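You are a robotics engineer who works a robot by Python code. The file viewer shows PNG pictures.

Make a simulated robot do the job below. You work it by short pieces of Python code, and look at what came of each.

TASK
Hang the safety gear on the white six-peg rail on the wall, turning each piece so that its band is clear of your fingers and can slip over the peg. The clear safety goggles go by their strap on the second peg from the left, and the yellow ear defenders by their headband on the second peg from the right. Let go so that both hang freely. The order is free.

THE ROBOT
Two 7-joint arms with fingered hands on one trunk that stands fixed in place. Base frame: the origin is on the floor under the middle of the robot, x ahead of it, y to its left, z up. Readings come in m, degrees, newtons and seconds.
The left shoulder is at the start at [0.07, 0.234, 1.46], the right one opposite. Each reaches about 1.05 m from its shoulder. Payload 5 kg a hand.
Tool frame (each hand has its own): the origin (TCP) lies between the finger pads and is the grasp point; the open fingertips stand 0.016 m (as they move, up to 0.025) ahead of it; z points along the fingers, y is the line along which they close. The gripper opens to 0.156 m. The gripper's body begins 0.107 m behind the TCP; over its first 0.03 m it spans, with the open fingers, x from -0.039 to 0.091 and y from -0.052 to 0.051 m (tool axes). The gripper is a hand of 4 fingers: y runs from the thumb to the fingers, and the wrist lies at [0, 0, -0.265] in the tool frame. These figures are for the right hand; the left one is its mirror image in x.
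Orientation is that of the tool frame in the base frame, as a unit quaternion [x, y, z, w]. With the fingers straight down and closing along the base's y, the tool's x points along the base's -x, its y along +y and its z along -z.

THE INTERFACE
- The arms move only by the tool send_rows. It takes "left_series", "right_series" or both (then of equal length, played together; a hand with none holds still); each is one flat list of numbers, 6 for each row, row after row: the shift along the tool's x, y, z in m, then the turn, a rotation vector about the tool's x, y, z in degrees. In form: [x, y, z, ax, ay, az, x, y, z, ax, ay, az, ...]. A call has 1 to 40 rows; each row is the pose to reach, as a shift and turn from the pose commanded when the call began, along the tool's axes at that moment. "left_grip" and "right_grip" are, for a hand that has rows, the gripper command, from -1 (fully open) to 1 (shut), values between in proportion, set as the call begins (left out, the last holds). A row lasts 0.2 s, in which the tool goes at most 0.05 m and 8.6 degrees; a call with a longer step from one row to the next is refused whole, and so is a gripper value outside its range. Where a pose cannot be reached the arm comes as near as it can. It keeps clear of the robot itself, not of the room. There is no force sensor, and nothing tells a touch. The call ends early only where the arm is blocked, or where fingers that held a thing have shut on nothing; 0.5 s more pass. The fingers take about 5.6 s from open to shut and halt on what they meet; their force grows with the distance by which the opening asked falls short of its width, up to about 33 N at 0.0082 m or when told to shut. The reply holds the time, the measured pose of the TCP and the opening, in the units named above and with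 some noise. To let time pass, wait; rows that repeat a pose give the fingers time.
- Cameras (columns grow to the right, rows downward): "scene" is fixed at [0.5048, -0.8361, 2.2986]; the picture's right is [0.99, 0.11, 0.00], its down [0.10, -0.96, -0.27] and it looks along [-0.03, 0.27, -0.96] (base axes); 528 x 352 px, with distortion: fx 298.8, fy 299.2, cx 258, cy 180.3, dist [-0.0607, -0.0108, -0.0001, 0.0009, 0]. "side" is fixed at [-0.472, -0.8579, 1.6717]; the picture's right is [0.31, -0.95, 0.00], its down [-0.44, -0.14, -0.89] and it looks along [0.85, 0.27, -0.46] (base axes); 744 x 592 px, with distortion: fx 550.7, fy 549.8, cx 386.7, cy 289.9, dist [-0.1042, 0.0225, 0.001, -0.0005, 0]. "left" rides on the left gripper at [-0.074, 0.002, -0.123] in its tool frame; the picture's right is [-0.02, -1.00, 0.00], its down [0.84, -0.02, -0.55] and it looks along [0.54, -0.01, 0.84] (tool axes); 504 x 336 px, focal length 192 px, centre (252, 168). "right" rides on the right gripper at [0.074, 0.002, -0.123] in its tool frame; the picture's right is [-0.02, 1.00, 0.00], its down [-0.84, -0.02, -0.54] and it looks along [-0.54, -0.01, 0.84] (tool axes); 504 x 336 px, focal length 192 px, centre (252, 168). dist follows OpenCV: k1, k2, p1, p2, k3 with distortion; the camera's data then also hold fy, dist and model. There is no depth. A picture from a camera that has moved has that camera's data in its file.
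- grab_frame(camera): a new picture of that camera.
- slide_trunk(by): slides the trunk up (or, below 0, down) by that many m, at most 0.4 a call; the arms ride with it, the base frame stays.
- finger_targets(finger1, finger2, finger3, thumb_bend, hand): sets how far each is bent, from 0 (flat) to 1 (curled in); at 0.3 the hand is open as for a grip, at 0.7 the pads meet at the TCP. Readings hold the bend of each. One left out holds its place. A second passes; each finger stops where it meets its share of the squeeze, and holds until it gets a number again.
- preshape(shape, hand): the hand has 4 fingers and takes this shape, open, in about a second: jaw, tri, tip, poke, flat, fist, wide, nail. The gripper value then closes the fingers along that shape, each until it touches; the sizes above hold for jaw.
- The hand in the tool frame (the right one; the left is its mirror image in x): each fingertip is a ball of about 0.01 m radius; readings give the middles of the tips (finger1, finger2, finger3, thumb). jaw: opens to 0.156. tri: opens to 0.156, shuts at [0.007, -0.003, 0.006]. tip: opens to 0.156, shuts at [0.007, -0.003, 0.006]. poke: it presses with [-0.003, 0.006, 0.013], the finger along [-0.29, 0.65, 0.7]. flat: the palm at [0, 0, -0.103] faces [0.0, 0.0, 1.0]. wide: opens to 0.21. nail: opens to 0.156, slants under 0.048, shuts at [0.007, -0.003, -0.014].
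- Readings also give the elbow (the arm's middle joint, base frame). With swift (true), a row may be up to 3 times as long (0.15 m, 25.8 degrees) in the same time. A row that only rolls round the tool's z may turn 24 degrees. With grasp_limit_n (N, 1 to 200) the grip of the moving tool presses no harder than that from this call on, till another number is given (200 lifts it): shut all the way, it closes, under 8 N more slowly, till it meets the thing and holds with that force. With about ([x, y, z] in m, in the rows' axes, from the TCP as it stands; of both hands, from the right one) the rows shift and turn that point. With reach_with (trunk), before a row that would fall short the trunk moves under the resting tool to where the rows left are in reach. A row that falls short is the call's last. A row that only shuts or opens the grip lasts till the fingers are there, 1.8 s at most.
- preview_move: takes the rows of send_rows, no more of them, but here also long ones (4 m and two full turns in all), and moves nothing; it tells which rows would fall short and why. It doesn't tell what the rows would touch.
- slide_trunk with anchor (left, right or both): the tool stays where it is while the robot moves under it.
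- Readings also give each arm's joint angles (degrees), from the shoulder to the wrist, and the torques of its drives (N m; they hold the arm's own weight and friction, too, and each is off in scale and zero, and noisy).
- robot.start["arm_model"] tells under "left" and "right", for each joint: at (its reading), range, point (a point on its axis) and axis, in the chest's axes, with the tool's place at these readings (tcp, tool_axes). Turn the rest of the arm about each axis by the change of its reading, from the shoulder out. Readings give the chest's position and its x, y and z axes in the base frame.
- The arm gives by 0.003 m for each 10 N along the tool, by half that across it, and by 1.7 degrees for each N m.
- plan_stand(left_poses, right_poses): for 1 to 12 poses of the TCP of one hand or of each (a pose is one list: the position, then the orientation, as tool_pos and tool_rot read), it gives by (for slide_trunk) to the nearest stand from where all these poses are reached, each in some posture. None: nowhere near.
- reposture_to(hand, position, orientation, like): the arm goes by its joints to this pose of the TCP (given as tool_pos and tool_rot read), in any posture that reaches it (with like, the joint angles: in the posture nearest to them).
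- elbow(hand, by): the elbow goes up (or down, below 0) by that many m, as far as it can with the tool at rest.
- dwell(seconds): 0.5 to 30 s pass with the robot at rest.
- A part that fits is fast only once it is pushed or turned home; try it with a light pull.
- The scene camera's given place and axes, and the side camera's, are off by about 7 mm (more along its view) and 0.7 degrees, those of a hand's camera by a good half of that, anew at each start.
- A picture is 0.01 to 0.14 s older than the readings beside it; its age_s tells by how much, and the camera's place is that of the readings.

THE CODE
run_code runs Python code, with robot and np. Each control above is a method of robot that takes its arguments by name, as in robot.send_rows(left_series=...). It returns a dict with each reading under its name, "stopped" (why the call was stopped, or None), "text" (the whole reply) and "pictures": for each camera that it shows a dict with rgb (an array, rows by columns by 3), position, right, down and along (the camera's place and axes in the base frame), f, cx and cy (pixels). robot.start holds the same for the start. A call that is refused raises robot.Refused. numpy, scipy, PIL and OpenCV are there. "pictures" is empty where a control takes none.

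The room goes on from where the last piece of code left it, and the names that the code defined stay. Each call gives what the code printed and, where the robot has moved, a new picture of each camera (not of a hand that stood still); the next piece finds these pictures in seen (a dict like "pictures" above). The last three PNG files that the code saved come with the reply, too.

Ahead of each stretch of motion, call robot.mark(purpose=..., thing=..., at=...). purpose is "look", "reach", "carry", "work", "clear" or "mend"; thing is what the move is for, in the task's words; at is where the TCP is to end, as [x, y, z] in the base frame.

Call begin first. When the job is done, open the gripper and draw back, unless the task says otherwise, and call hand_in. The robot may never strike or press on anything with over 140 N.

Request:
begin()

```text
The code runs in /workdir/runs/start0.
clock: 0.0
left_tool_pos: [0.5336, -0.0336, 1.3978]
left_tool_rot: [0.0, 1.0, 0.001, 0.0]
left_finger_gap: 0.1557
left_shape: jaw
left_bend: [0.3, 0.3, 0.3, 0.3]
left_fingertips: [[-0.0218, 0.0883, 0.0063], [0.0221, 0.0877, 0.0055], [0.0222, -0.0885, 0.0065], [-0.0212, -0.0881, 0.0064]]
left_joint angles: [101.4, 23.8, -77.9, 86.3, -80.2, 107.1, -24.8]
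left_joint torques: [23.59, -1.58, 14.43, -3.7, 1.02, 0.11, -0.04]
left_elbow: [0.3966, 0.3472, 1.5336]
right_tool_pos: [0.4441, -0.4596, 1.3967]
right_tool_rot: [0.0, 1.0, 0.0, 0.0]
right_finger_gap: 0.1558
right_shape: jaw
right_bend: [0.3, 0.3, 0.3, 0.3]
right_fingertips: [[0.0214, 0.0877, 0.0063], [-0.0216, 0.0871, 0.006], [-0.023, -0.0867, 0.0061], [0.0224, -0.0871, 0.0059]]
right_joint angles: [19.4, 133.3, -20.0, 107.1, -49.8, 83.3, 89.4]
right_joint torques: [10.02, 14.8, 11.31, -7.99, 1.21, -0.14, 0.01]
right_elbow: [0.0221, -0.4991, 1.6874]
trunk travel left (down, up): [-0.845, 0.095]
chest position: [0.0004, -0.0, 1.4596]
chest axes: [[1.0, -0.0004, -0.0001], [0.0004, 1.0, 0.0002], [0.0001, -0.0002, 1.0]]
at 0 s; pictures: scene, right, left, side
```

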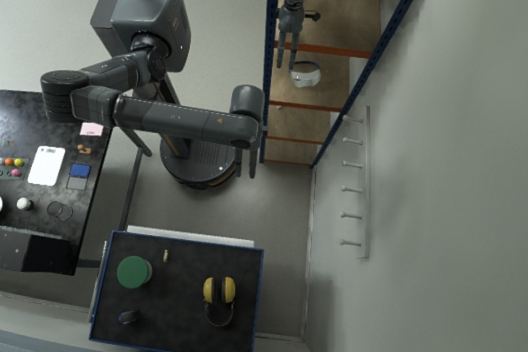

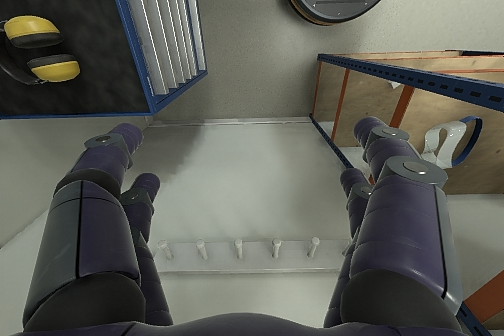

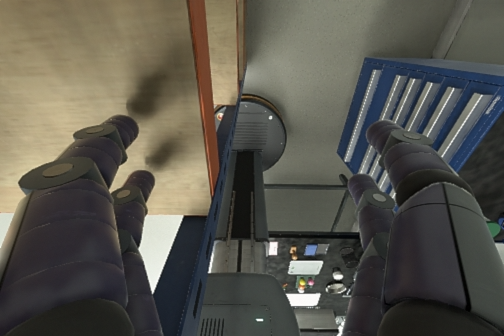

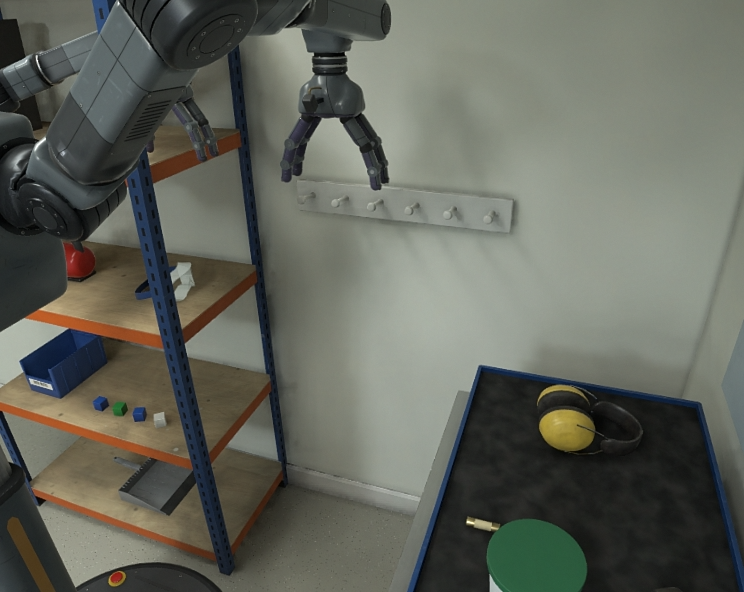

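```python
import numpy as np, cv2, json, pickle
from PIL import Image
print(robot.start.keys())
for k,v in robot.start.items():
    if k not in('pictures',): print(k, v if k!='text' else '')
for c,p in robot.start['pictures'].items():
    print(c,{k:(v if k!='rgb' else v.shape) for k,v in p.items()})
    Image.fromarray(p['rgb']).save(f'start_{c}.png')
def crop(p,x0,y0,x1,y1,s,name,grid=True):
    im=p['rgb'] if isinstance(p,dict) else p
    c=cv2.resize(im[y0:y1,x0:x1],None,fx=s,fy=s,interpolation=cv2.INTER_CUBIC)
    c=c.copy()
    if grid:
        st=10 if (x1-x0)<130 else (20 if x1-x0<300 else 50)
        for x in range((x0//st+1)*st,x1,st):
            X=int((x-x0+0.5)*s); cv2.line(c,(X,0),(X,8),(255,255,0),1); cv2.putText(c,str(x),(X-12,20),0,0.4,(255,255,0),1)
        for y in range((y0//st+1)*st,y1,st):
            Y=int((y-y0+0.5)*s); cv2.line(c,(0,Y),(8,Y),(255,255,0),1); cv2.putText(c,str(y),(10,Y+4),0,0.4,(255,255,0),1)
    Image.fromarray(c).save(name)
P0=robot.start['pictures']
crop(P0['scene'],240,0,400,130,7,'a.png')
crop(P0['side'],110,230,230,330,8,'b.png')
crop(P0['right'],390,90,504,200,8,'c.png')
```

```text
dict_keys(['stopped', 'text', 'clock', 'left_tool_pos', 'left_tool_rot', 'left_finger_gap', 'left_shape', 'left_bend', 'left_fingertips', 'left_joint angles', 'left_joint torques', 'left_elbow', 'right_tool_pos', 'right_tool_rot', 'right_finger_gap', 'right_shape', 'right_bend', 'right_fingertips', 'right_joint angles', 'right_joint torques', 'right_elbow', 'trunk travel left (down, up)', 'chest position', 'chest axes', 'pictures', 'arm_model'])
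stopped None
text 
clock 0.0
left_tool_pos [0.5336, -0.0336, 1.3978]
left_tool_rot [0.0, 1.0, 0.001, 0.0]
left_finger_gap 0.1557
left_shape jaw
left_bend [0.3, 0.3, 0.3, 0.3]
left_fingertips [[-0.0218, 0.0883, 0.0063], [0.0221, 0.0877, 0.0055], [0.0222, -0.0885, 0.0065], [-0.0212, -0.0881, 0.0064]]
left_joint angles [101.4, 23.8, -77.9, 86.3, -80.2, 107.1, -24.8]
left_joint torques [23.59, -1.58, 14.43, -3.7, 1.02, 0.11, -0.04]
left_elbow [0.3966, 0.3472, 1.5336]
right_tool_pos [0.4441, -0.4596, 1.3967]
right_tool_rot [0.0, 1.0, 0.0, 0.0]
right_finger_gap 0.1558
right_shape jaw
right_bend [0.3, 0.3, 0.3, 0.3]
right_fingertips [[0.0214, 0.0877, 0.0063], [-0.0216, 0.0871, 0.006], [-0.023, -0.0867, 0.0061], [0.0224, -0.0871, 0.0059]]
right_joint angles [19.4, 133.3, -20.0, 107.1, -49.8, 83.3, 89.4]
right_joint torques [10.02, 14.8, 11.31, -7.99, 1.21, -0.14, 0.01]
right_elbow [0.0221, -0.4991, 1.6874]
trunk travel left (down, up) [-0.845, 0.095]
chest position [0.0004, -0.0, 1.4596]
chest axes [[1.0, -0.0004, -0.0001], [0.0004, 1.0, 0.0002], [0.0001, -0.0002, 1.0]]
arm_model {'left': {'at': [101.42, 23.77, -77.9, 86.28, -80.19, 107.12, -24.85], 'range': [[-66.0, 170.0], [-23.0, 147.0], [-147.0, 147.0], [2.0, 144.0], [-164.0, 164.0], [-115.0, 115.0], [-172.0, 172.0]], 'point': [[0.0698, 0.1573, 0.0001], [0.0698, 0.2339, 0.0], [0.1644, 0.2764, 0.0191], [0.3963, 0.3462, 0.073], [0.4794, 0.2441, 0.1182], [0.5335, -0.0336, 0.203], [0.5335, -0.0336, 0.148]], 'axis': [[0.0, -1.0, 0.0002], [-0.1981, 0.0002, 0.9802], [-0.897, -0.4031, -0.1812], [0.2765, -0.192, -0.9416], [-0.4023, 0.8667, -0.2949], [0.9071, 0.4209, -0.0004], [0.0001, 0.0007, 1.0]], 'slides': [False, False, False, False, False, False, False], 'tcp': [0.5334, -0.0337, -0.0616], 'tool_axes': [[-1.0, -0.0008, 0.0001], [-0.0008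, 1.0, -0.0007], [-0.0001, -0.0007, -1.0]]}, 'right': {'at': [19.39, 133.31, -19.99, 107.06, -49.79, 83.33, 89.39], 'range': [[-66.0, 170.0], [-23.0, 147.0], [-147.0, 147.0], [2.0, 144.0], [-164.0, 164.0], [-115.0, 115.0], [-172.0, 172.0]], 'point': [[0.0698, -0.1567, 0.0001], [0.0698, -0.2333, 0.0001], [0.0458, -0.31, 0.0684], [0.0215, -0.4966, 0.2301], [0.158, -0.5232, 0.2355], [0.4442, -0.4585, 0.2022], [0.4442, -0.4585, 0.1472]], 'axis': [[0.0, -1.0, 0.0002], [-0.9432, -0.0001, -0.3322], [-0.2279, -0.7275, 0.6472], [0.0954, 0.6448, 0.7584], [0.9932, -0.0108, -0.1158], [0.0108, 0.9999, -0.0002], [0.0003, -0.0002, -1.0]], 'slides': [False, False, False, False, False, False, False], 'tcp': [0.4443, -0.4585, -0.0624], 'tool_axes': [[-1.0, 0.0002, -0.0003], [0.0002, 1.0, -0.0002], [0.0003, -0.0002, -1.0]]}}
scene {'position': array([ 0.5048, -0.8361,  2.2986]), 'right': array([0.9945, 0.1051, 0.    ]), 'down': array([ 0.1011, -0.9564, -0.2739]), 'along': array([-0.0288,  0.2724, -0.9618]), 'f': 298.8, 'cx': 258.0, 'cy': 180.3, 'fy': 299.2, 'dist': array([-0.0607, -0.0108, -0.0001,  0.0009,  0.    ]), 'model': 'radial', 'age_s': 0.101, 'rgb': (352, 528, 3)}
right {'position': array([ 0.3708, -0.458 ,  1.5195]), 'right': array([0.0242, 0.9997, 0.0023]), 'down': array([ 0.8387, -0.0215,  0.5442]), 'along': array([ 0.544 , -0.0112, -0.8389]), 'f': 192.5, 'cx': 252.0, 'cy': 168.0, 'age_s': 0.104, 'rgb': (336, 504, 3)}
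left {'position': array([ 0.607 , -0.032 ,  1.5214]), 'right': array([ 0.0246, -0.9997, -0.    ]), 'down': array([-0.8381, -0.0207,  0.5451]), 'along': array([-0.5449, -0.0134, -0.8384]), 'f': 192.5, 'cx': 252.0, 'cy': 168.0, 'age_s': 0.099, 'rgb': (336, 504, 3)}
side {'position': array([-0.472 , -0.8579,  1.6717]), 'right': array([ 0.3085, -0.9512,  0.    ]), 'down': array([-0.4366, -0.1416, -0.8884]), 'along': array([ 0.8451,  0.2741, -0.459 ]), 'f': 550.7, 'cx': 386.7, 'cy': 289.9, 'fy': 549.8, 'dist': array([-0.1042,  0.0225,  0.001 , -0.0005,  0.    ]), 'model': 'radial', 'age_s': 0.098, 'rgb': (592, 744, 3)}
at 0 s; pictures: a.png, b.png, c.png
```

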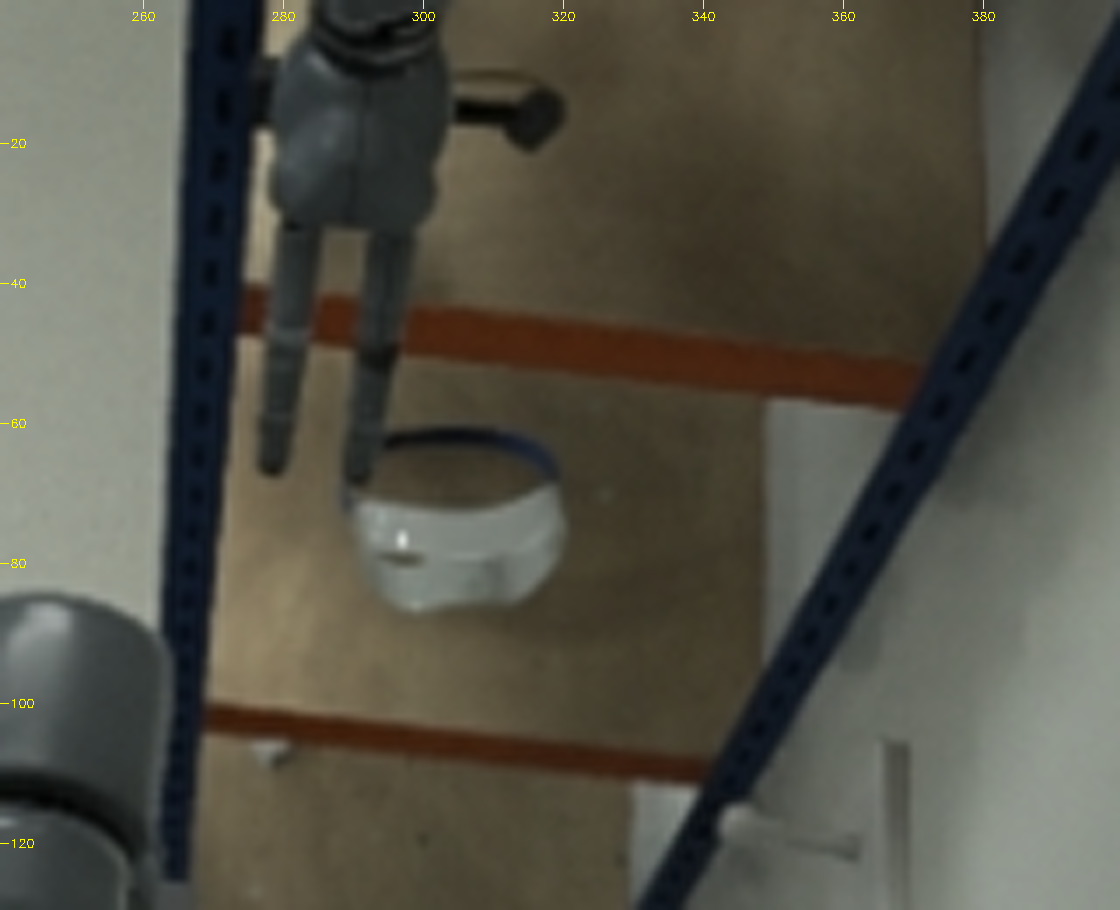

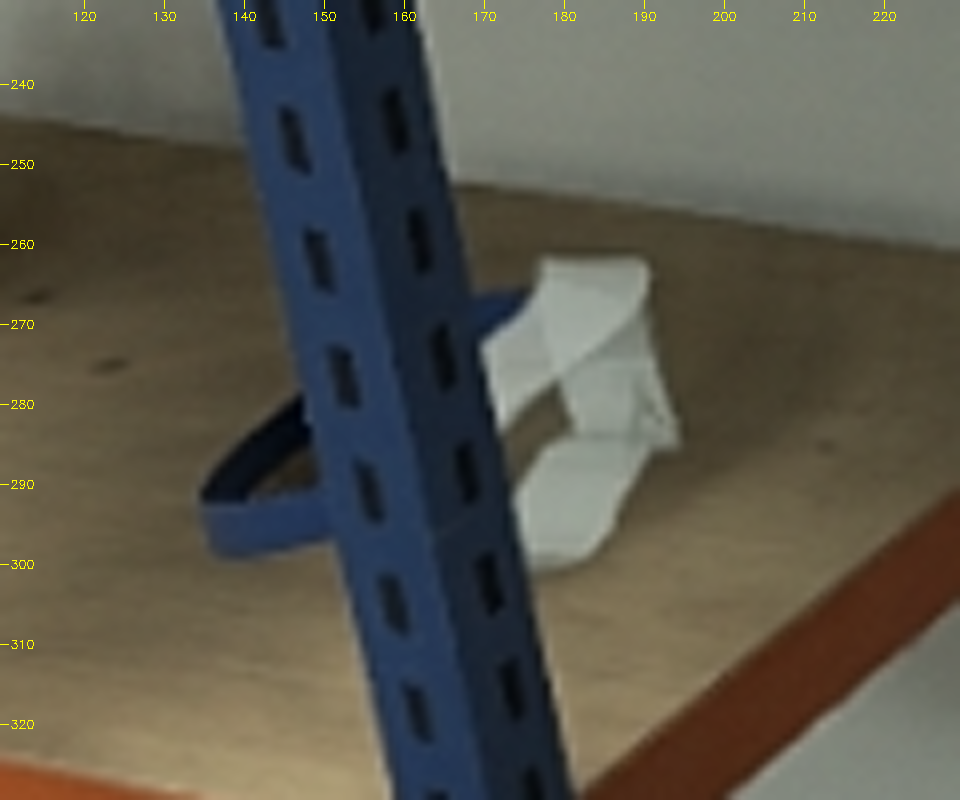

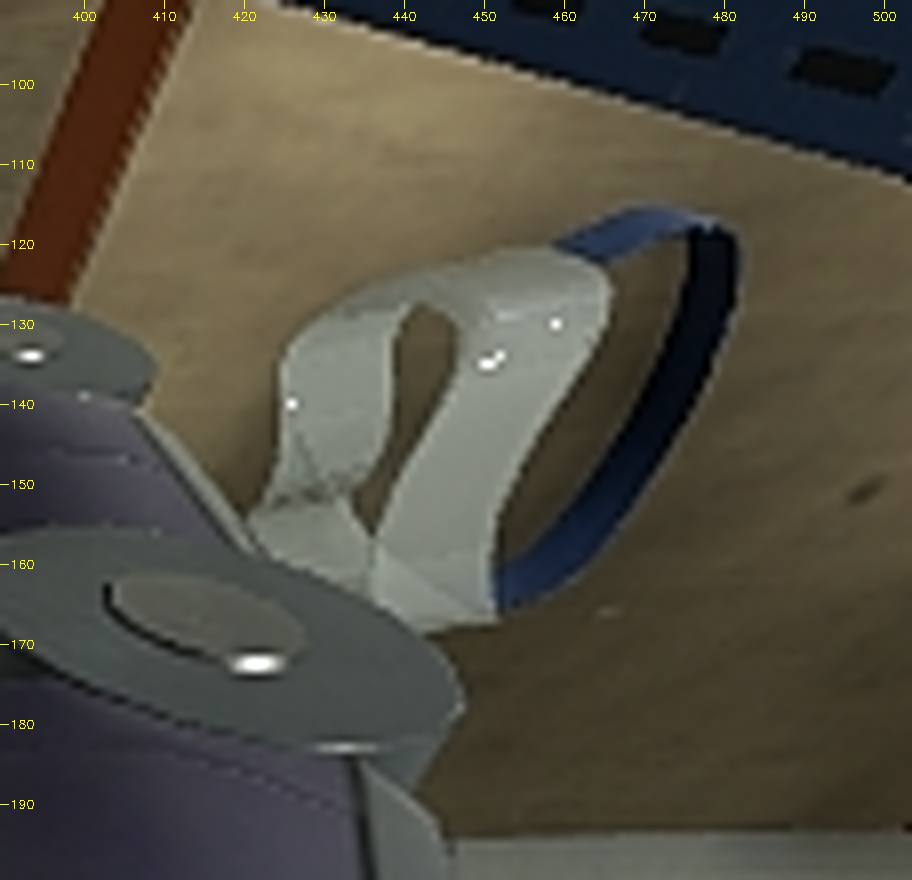

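```python
crop(P0['scene'],180,255,270,340,10,'a.png')
crop(P0['side'],520,365,660,470,7,'b.png')
crop(P0['right'],0,0,110,100,9,'c.png')
```

```text
at 0 s; pictures: a.png, b.png, c.png
```

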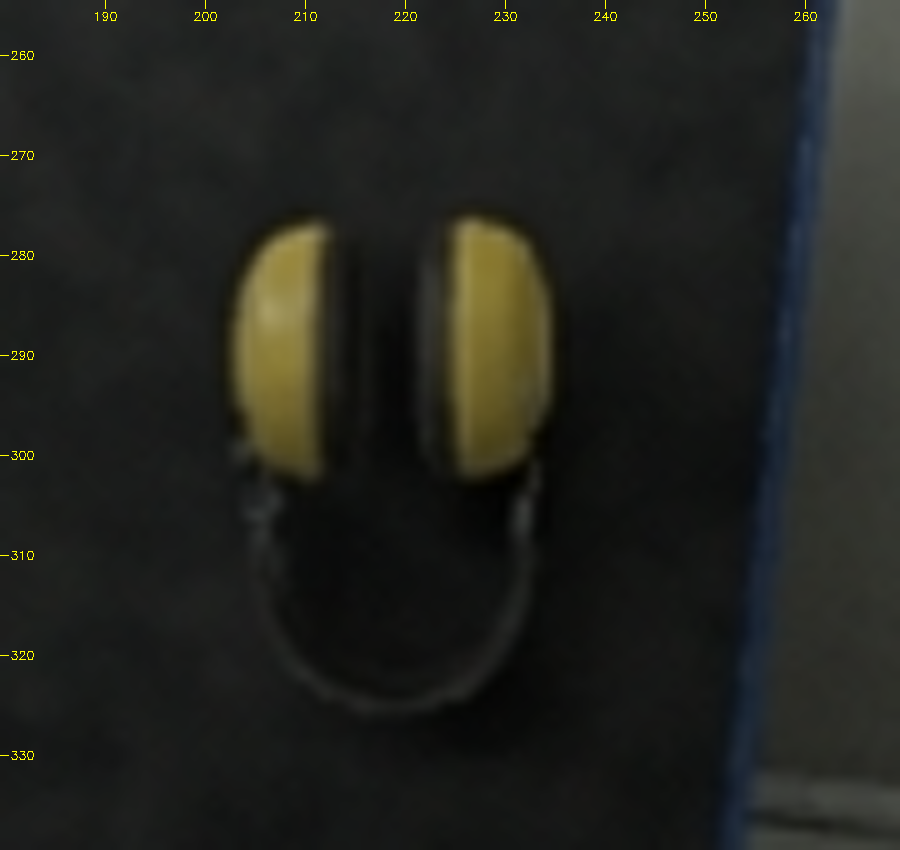

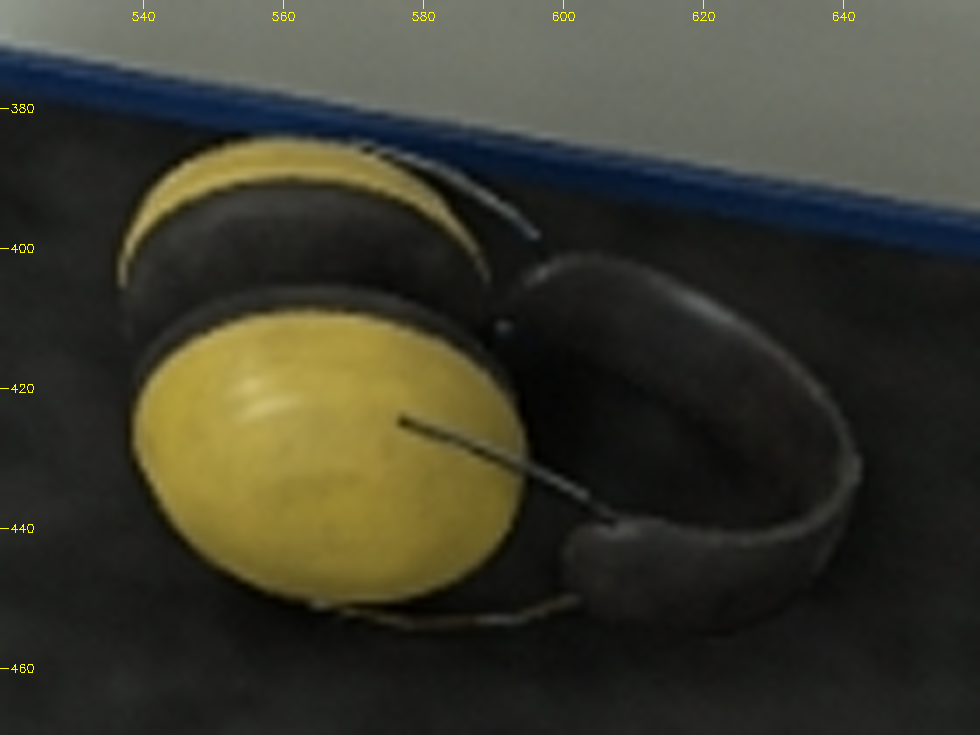

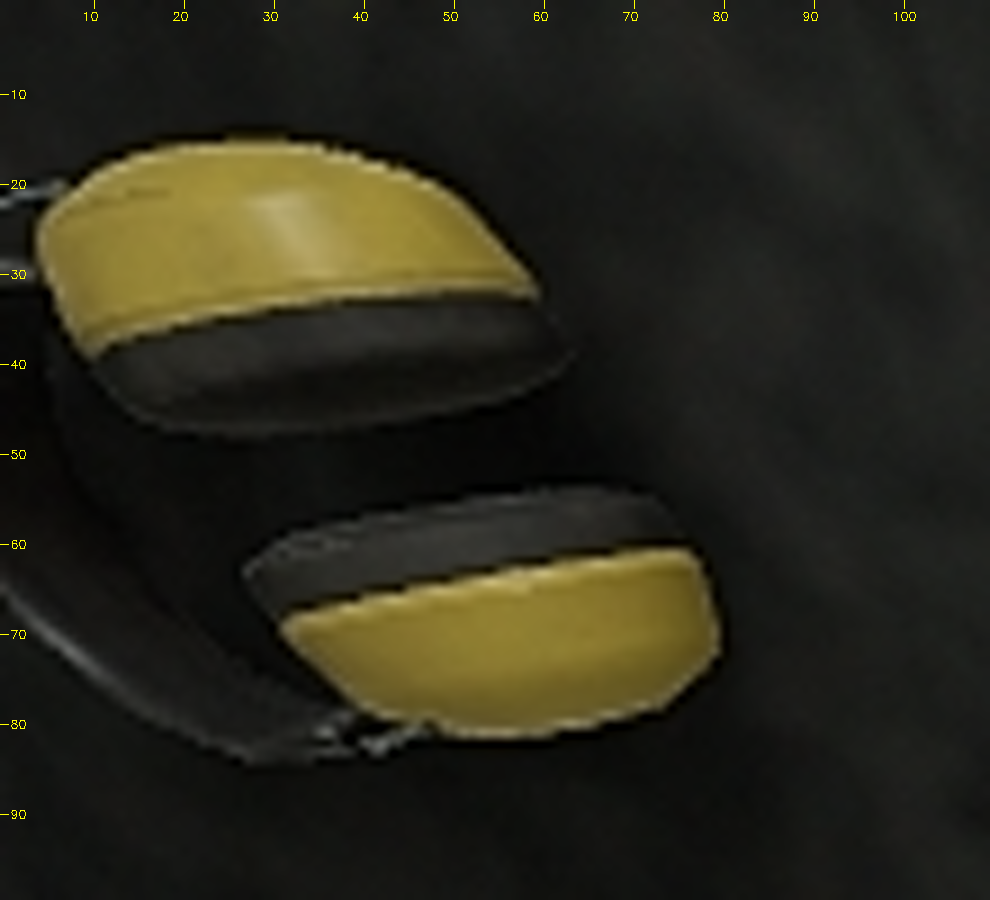

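```python
crop(P0['scene'],320,95,390,270,6,'a.png')
crop(P0['side'],285,165,525,245,5,'b.png')
crop(P0['right'],140,220,370,290,5,'c.png')
```

```text
at 0 s; pictures: a.png, b.png, c.png
```

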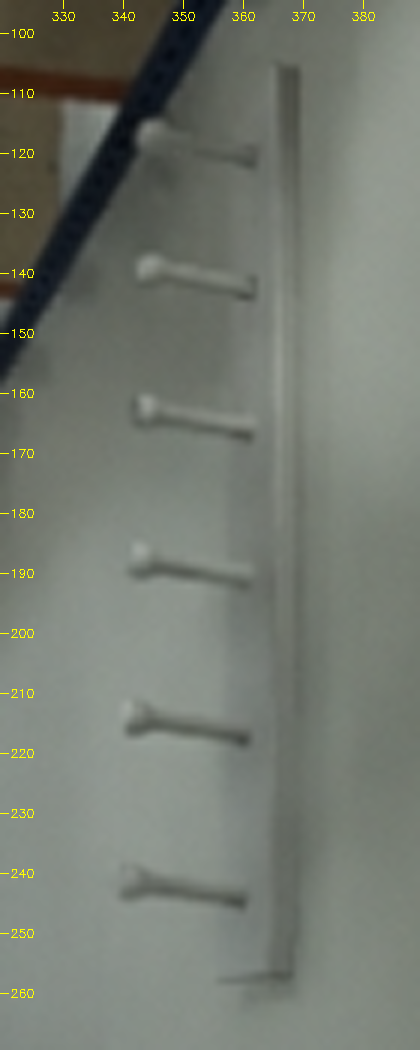

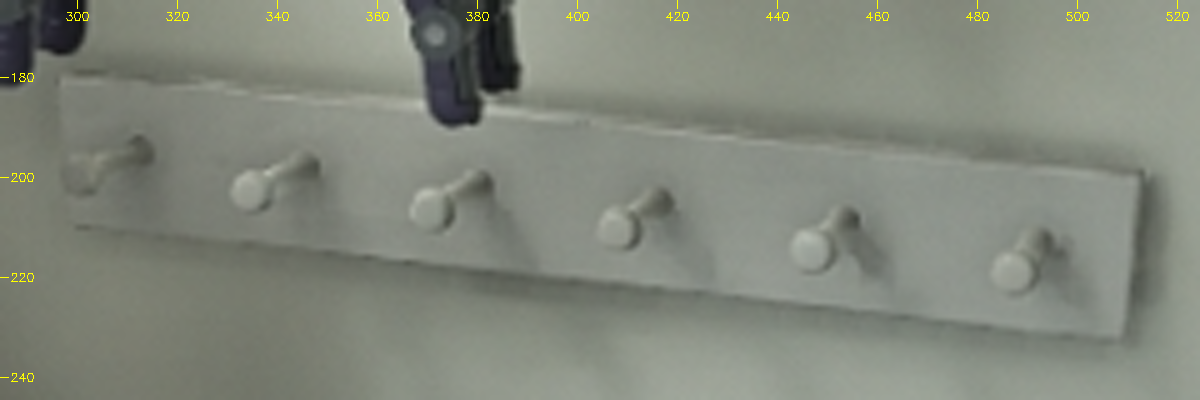

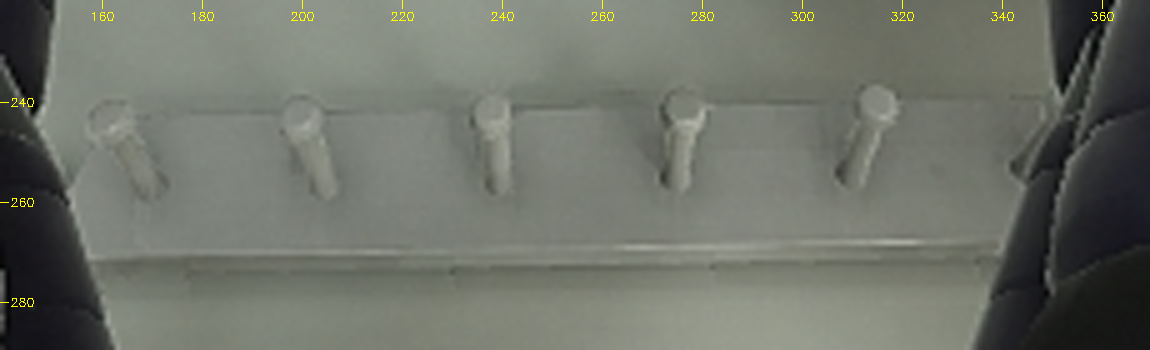

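```python
from scipy.spatial.transform import Rotation as Rot
from scipy.optimize import least_squares
np.set_printoptions(precision=4,suppress=True,linewidth=160)
def camK(p):
    K=np.array([[p['f'],0,p['cx']],[0,p.get('fy',p['f']),p['cy']],[0,0,1.]])
    d=np.array(p.get('dist',np.zeros(5)),float)
    R=np.array([p['right'],p['down'],p['along']],float)
    return K,d,R,np.array(p['position'],float)
def ray(p,u,v):
    K,d,R,c=camK(p)
    n=cv2.undistortPointsIter(np.array([[[u,v]]],float),K,d,None,None,(3,100,1e-9))[0,0] if hasattr(cv2,'undistortPointsIter') else cv2.undistortPoints(np.array([[[u,v]]],float),K,d)[0,0]
    r=R.T@np.array([n[0],n[1],1]); return c,r/np.linalg.norm(r)
def proj(p,X):
    K,d,R,c=camK(p)
    X=np.atleast_2d(np.array(X,float)); Y=(X-c)@R.T
    x=Y[:,0]/Y[:,2]; y=Y[:,1]/Y[:,2]; r2=x*x+y*y
    k=1+d[0]*r2+d[1]*r2**2+d[4]*r2**3
    xd=x*k+2*d[2]*x*y+d[3]*(r2+2*x*x); yd=y*k+d[2]*(r2+2*y*y)+2*d[3]*x*y
    o=np.stack([K[0,0]*xd+K[0,2],K[1,1]*yd+K[1,2]],1)
    o[Y[:,2]<0.01]=np.nan
    return o
def tri(obs):
    A=np.zeros((3,3));b=np.zeros(3)
    for p,u,v in obs:
        c,r=ray(p,u,v);M=np.eye(3)-np.outer(r,r);A+=M;b+=M@c
    X=np.linalg.solve(A,b)
    return X,[np.round(proj(p,X)[0]-[u,v],1).tolist() for p,u,v in obs]
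def onplane(p,u,v,ax,val):
    c,r=ray(p,u,v);return c+r*(val-c[ax])/r[ax]
S,D,Rr,L=P0['scene'],P0['side'],P0['right'],P0['left']
sc_t=[(344.3,116.8),(344.2,139.2),(343.7,162.8),(342.8,188),(341.8,214.3),(341,241.8)]
sc_b=[(361.5,120.5),(361.3,142.6),(361.3,166),(361,190.8),(360.5,217),(360,244.3)]
sd_t=[(300.5,199.4),(334.5,202.6),(370.7,206.3),(408.3,210.2),(446.9,214.2),(487.2,218.7)]
sd_b=[(312.2,194.5),(345.5,197.7),(380.7,201.2),(416.2,204.7),(453.4,208.5),(492.5,212.8)]
rr_t=[None,(315,240.2),(276.2,240.9),(238,241.5),(199.8,242.2),(161.7,243.1)]
rr_b=[(343.8,253.5),(309.5,254.8),(274.8,255.6),(239.7,256.2),(204.7,256.6),(169.9,257)]
for i in range(6):
    o=[(S,*sc_t[i]),(D,*sd_t[i])]+([(Rr,*rr_t[i])] if rr_t[i] else [])
    print('tip',i+1,*tri(o))
for i in range(6):
    print('base',i+1,*tri([(S,*sc_b[i]),(D,*sd_b[i]),(Rr,*rr_b[i])]))
print('cupnear',*tri([(S,208,289),(D,566,429),(Rr,31,26)]))
print('cupfar',*tri([(S,228,289),(D,562,404),(Rr,55,70)]))
print('gog',*tri([(S,305,78),(D,180,280),(Rr,442,144)]))
big=lambda c,s:cv2.resize(P0[c]['rgb'],None,fx=s,fy=s,interpolation=cv2.INTER_CUBIC)
crop(S,0,0,528,352,3,'a.png');crop(D,0,0,744,592,2,'b.png');crop(Rr,0,0,504,336,3,'c.png')
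```

```text
tip 1 [ 0.7893 -0.2179  1.2162] [[-0.4, -2.2], [3.2, 1.3]]
tip 2 [ 0.7911 -0.313   1.2143] [[-0.5, -3.0], [2.7, 2.0], [-1.5, 0.8]]
tip 3 [ 0.7927 -0.4114  1.2134] [[-0.2, -3.2], [2.4, 2.1], [-2.0, 0.9]]
tip 4 [ 0.7939 -0.5103  1.2123] [[0.3, -3.7], [2.3, 2.5], [-2.9, 0.9]]
tip 5 [ 0.7949 -0.6094  1.2117] [[0.7, -4.1], [2.6, 2.8], [-3.4, 0.9]]
tip 6 [ 0.7972 -0.7093  1.2107] [[1.2, -4.4], [2.9, 2.9], [-3.9, 0.9]]
base 1 [ 0.8622 -0.2183  1.2058] [[-0.6, -2.8], [3.4, 1.9], [-0.3, 0.7]]
base 2 [ 0.8625 -0.3155  1.2066] [[-0.3, -3.2], [2.8, 1.7], [-1.5, 0.3]]
base 3 [ 0.8651 -0.4131  1.2055] [[0.1, -3.4], [2.0, 1.7], [-2.5, 0.3]]
base 4 [ 0.8665 -0.5113  1.2048] [[0.5, -3.8], [2.2, 2.0], [-2.8, 0.3]]
base 5 [ 0.8679 -0.6106  1.2037] [[0.9, -4.2], [2.3, 2.4], [-3.3, 0.4]]
base 6 [ 0.8701 -0.7109  1.2022] [[1.4, -4.2], [2.1, 2.6], [-3.9, 0.5]]
cupnear [ 0.3218 -0.939   1.0108] [[3.1, -3.3], [3.6, 3.9], [-8.4, -4.0]]
cupfar [ 0.4032 -0.9317  1.0078] [[3.0, -2.9], [4.8, 1.3], [-4.8, -4.6]]
gog [0.6405 0.1014 0.9995] [[-0.9, -1.9], [2.2, 1.2], [-1.5, 1.0]]
at 0 s; pictures: a.png, b.png, c.png
```

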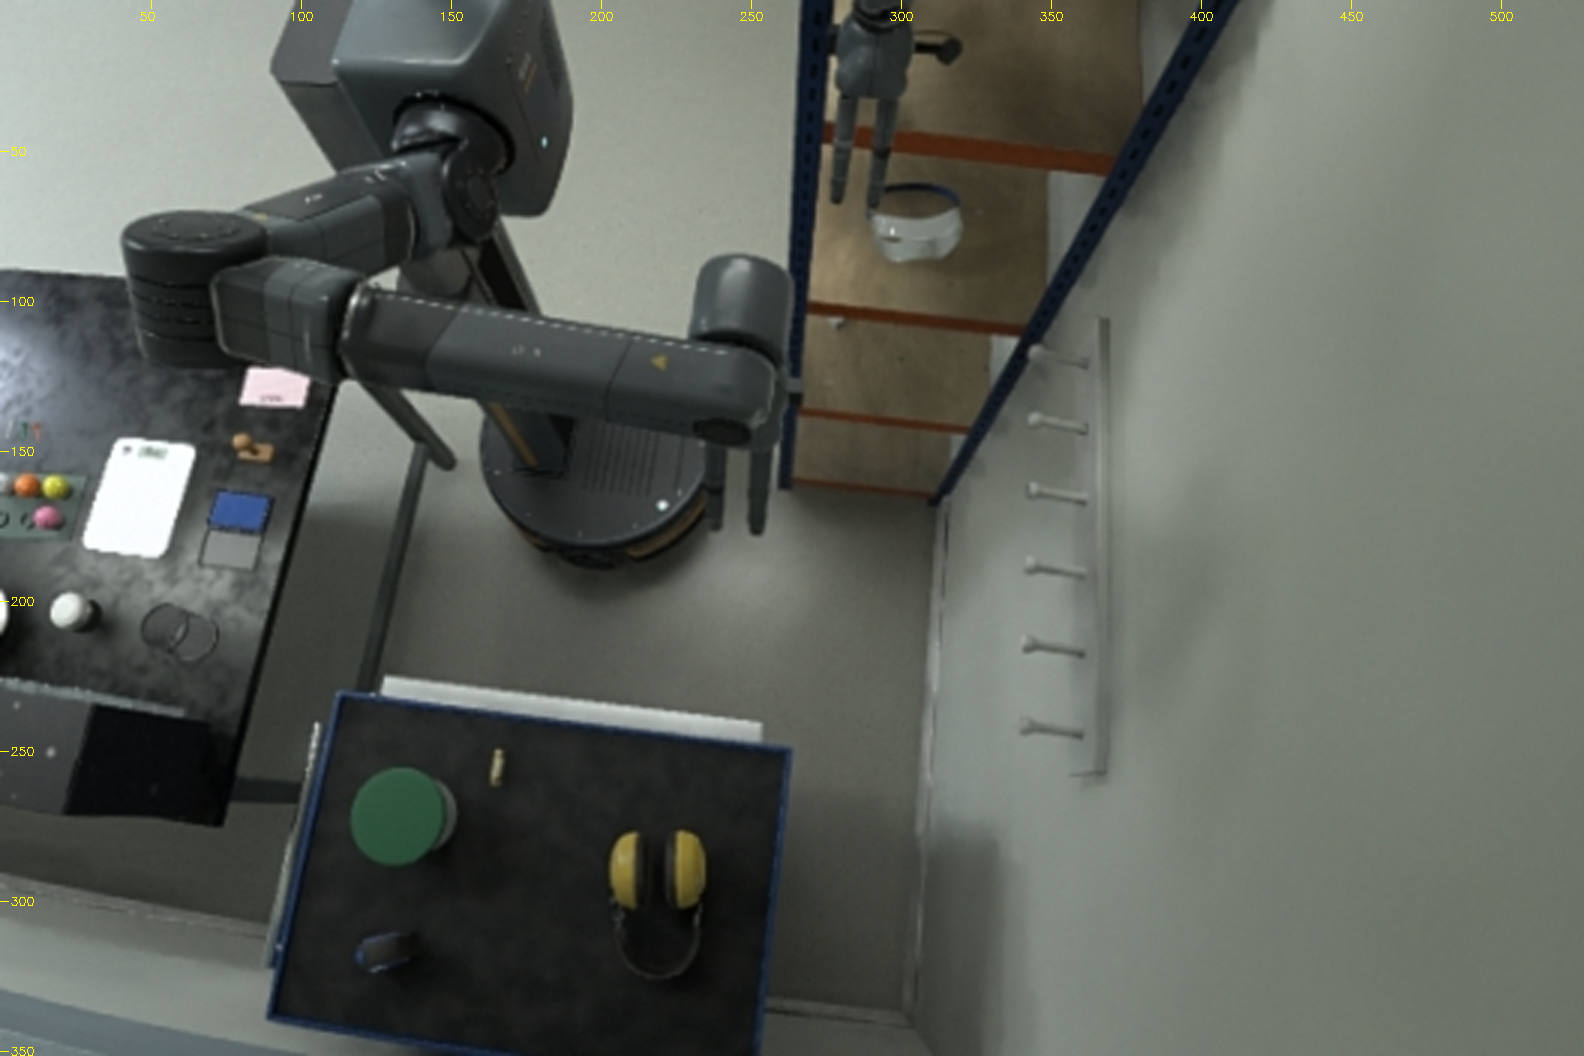

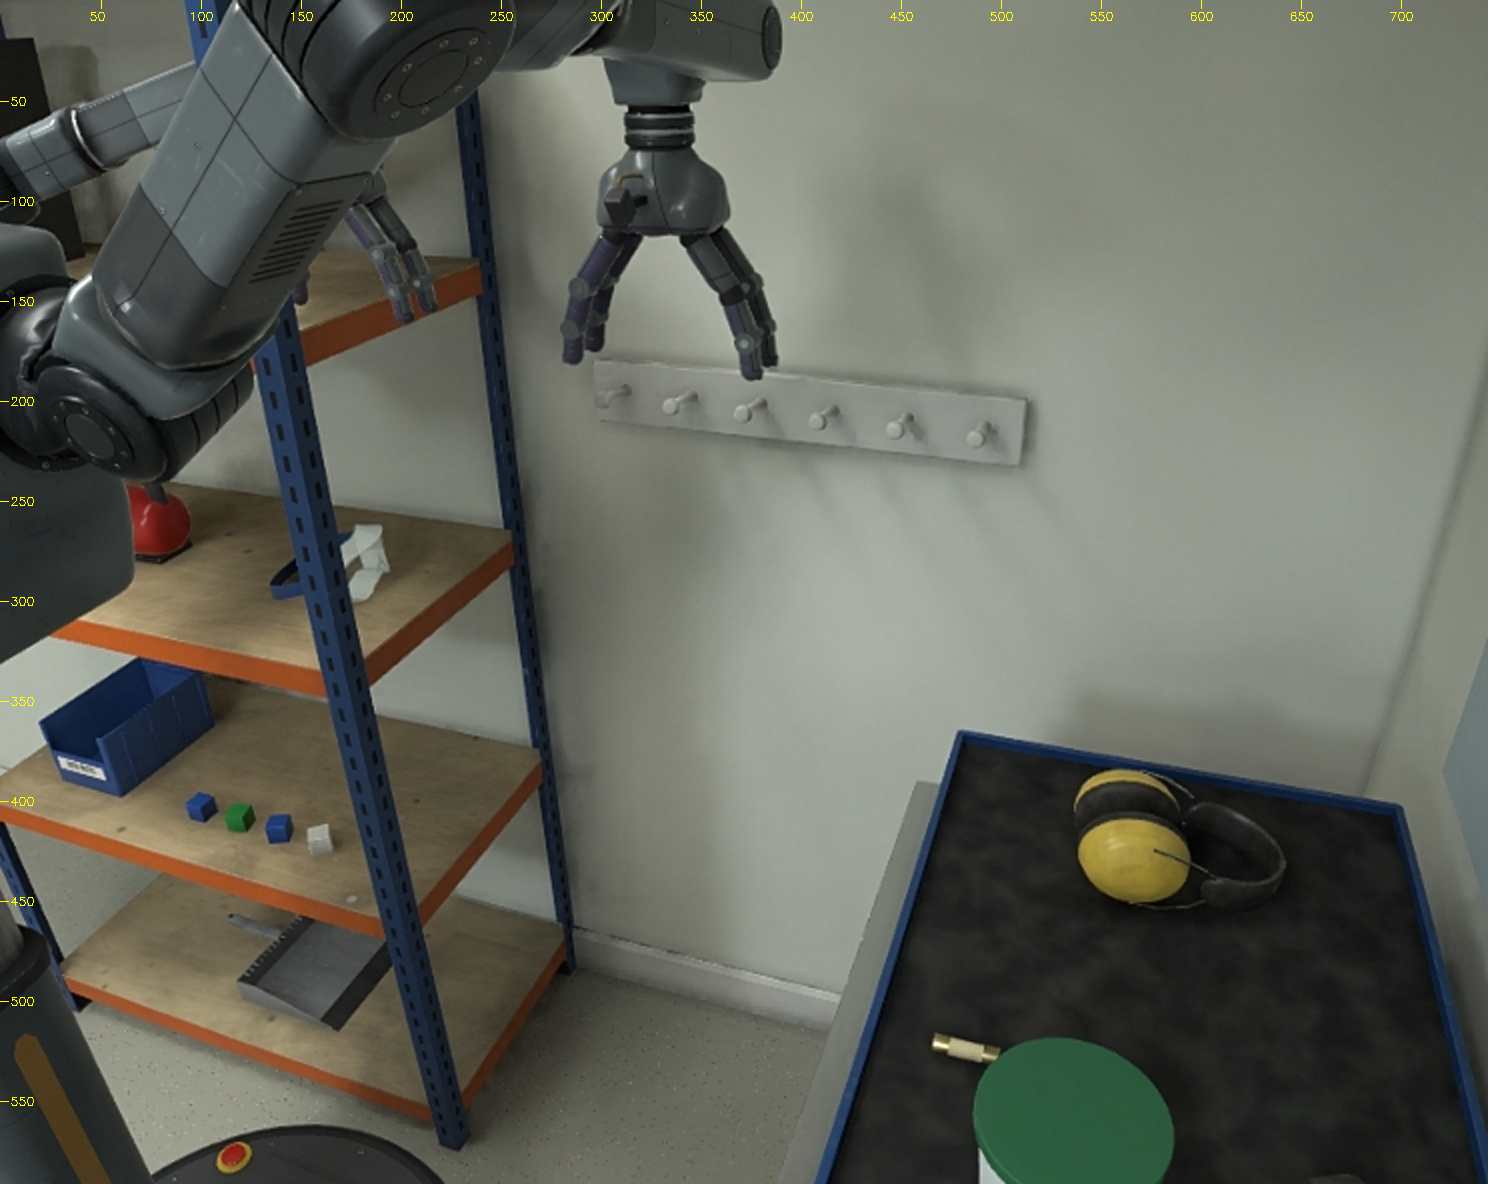

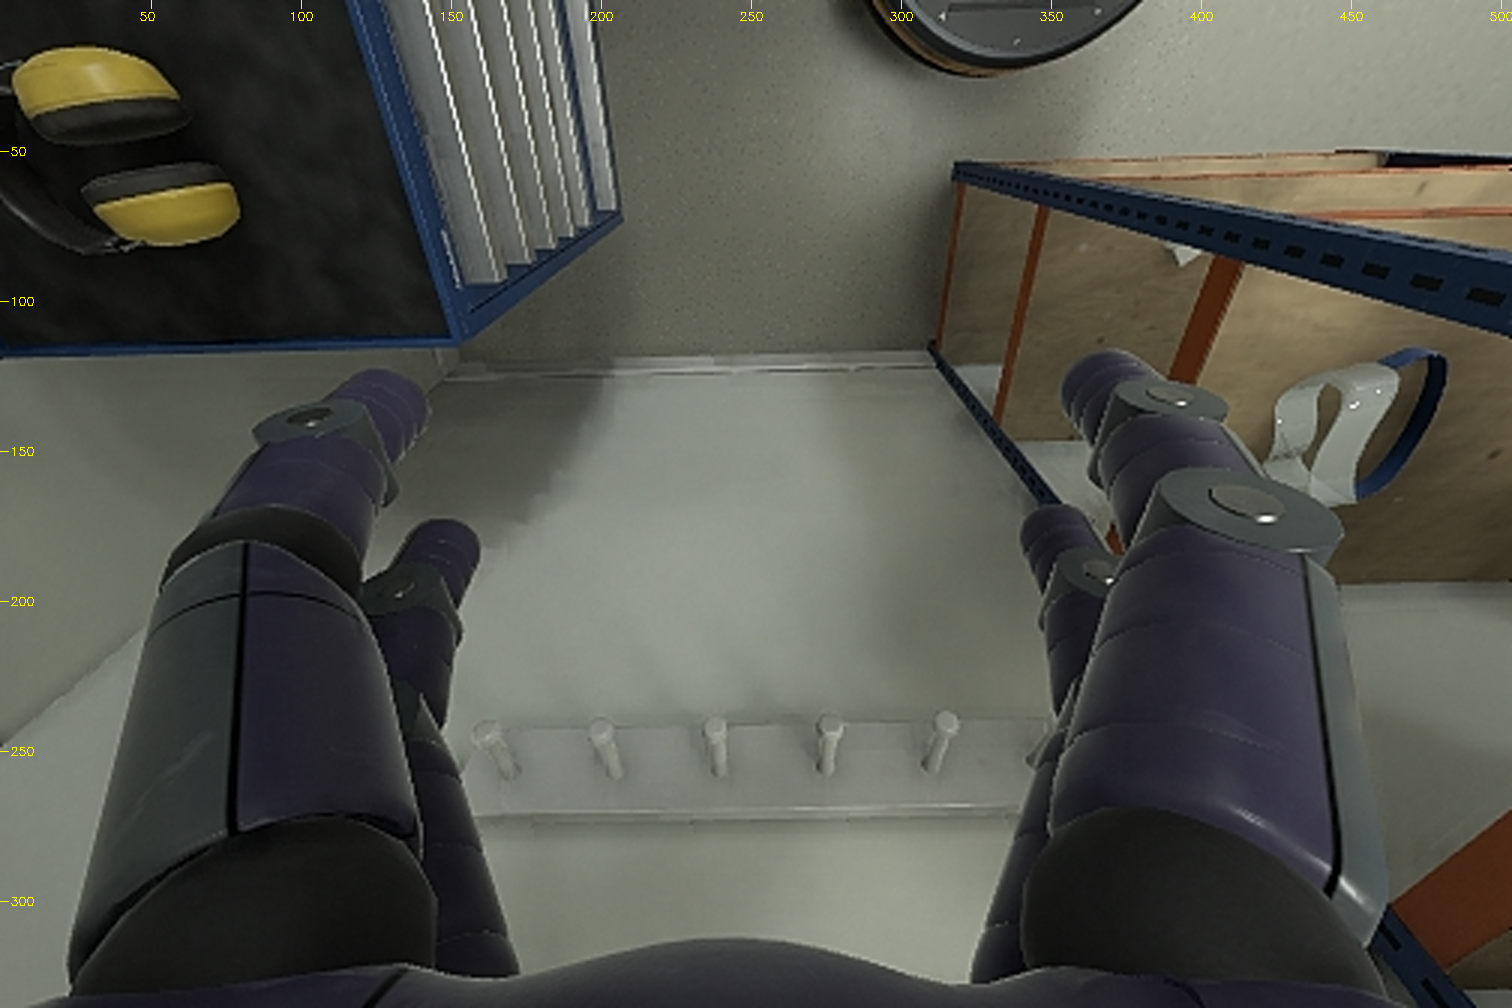

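```python
def grab(c,n=6):
    ims=[];
    for i in range(n):
        r=robot.grab_frame(camera=c);p=r['pictures'][c];ims.append(p)
    q=dict(ims[-1]);q['rgb']=np.mean([i['rgb'].astype(float) for i in ims],0).round().astype(np.uint8)
    for k in('position','right','down','along'): q[k]=np.mean([i[k] for i in ims],0)
    return q,r
A0={}
for c in('scene','side','right','left'):
    A0[c],r=grab(c,6)
print({k:v for k,v in r.items() if k not in('pictures',)})
for c in('right','left'): print({k:v for k,v in A0[c].items() if k!='rgb'})
def enh(p,g=0.6):
    im=p['rgb'] if isinstance(p,dict) else p
    return (255*(im/255.)**g).astype(np.uint8)
crop(enh(A0['scene']),220,30,330,190,7,'a.png')
crop(enh(A0['side']),130,90,400,200,5,'b.png')
crop(enh(A0['left']),0,0,504,336,3,'c.png')
```

```text
{'stopped': None, 'text': 'taken', 'taken': ''}
{'position': array([ 0.3708, -0.458 ,  1.5195]), 'right': array([0.0242, 0.9997, 0.0023]), 'down': array([ 0.8387, -0.0215,  0.5442]), 'along': array([ 0.544 , -0.0112, -0.8389]), 'f': 192.5, 'cx': 252.0, 'cy': 168.0, 'age_s': 0.104}
{'position': array([ 0.607 , -0.032 ,  1.5214]), 'right': array([ 0.0246, -0.9997,  0.    ]), 'down': array([-0.8381, -0.0207,  0.5451]), 'along': array([-0.5449, -0.0134, -0.8384]), 'f': 192.5, 'cx': 252.0, 'cy': 168.0, 'age_s': 0.099}
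at 0 s; pictures: a.png, b.png, c.png
```

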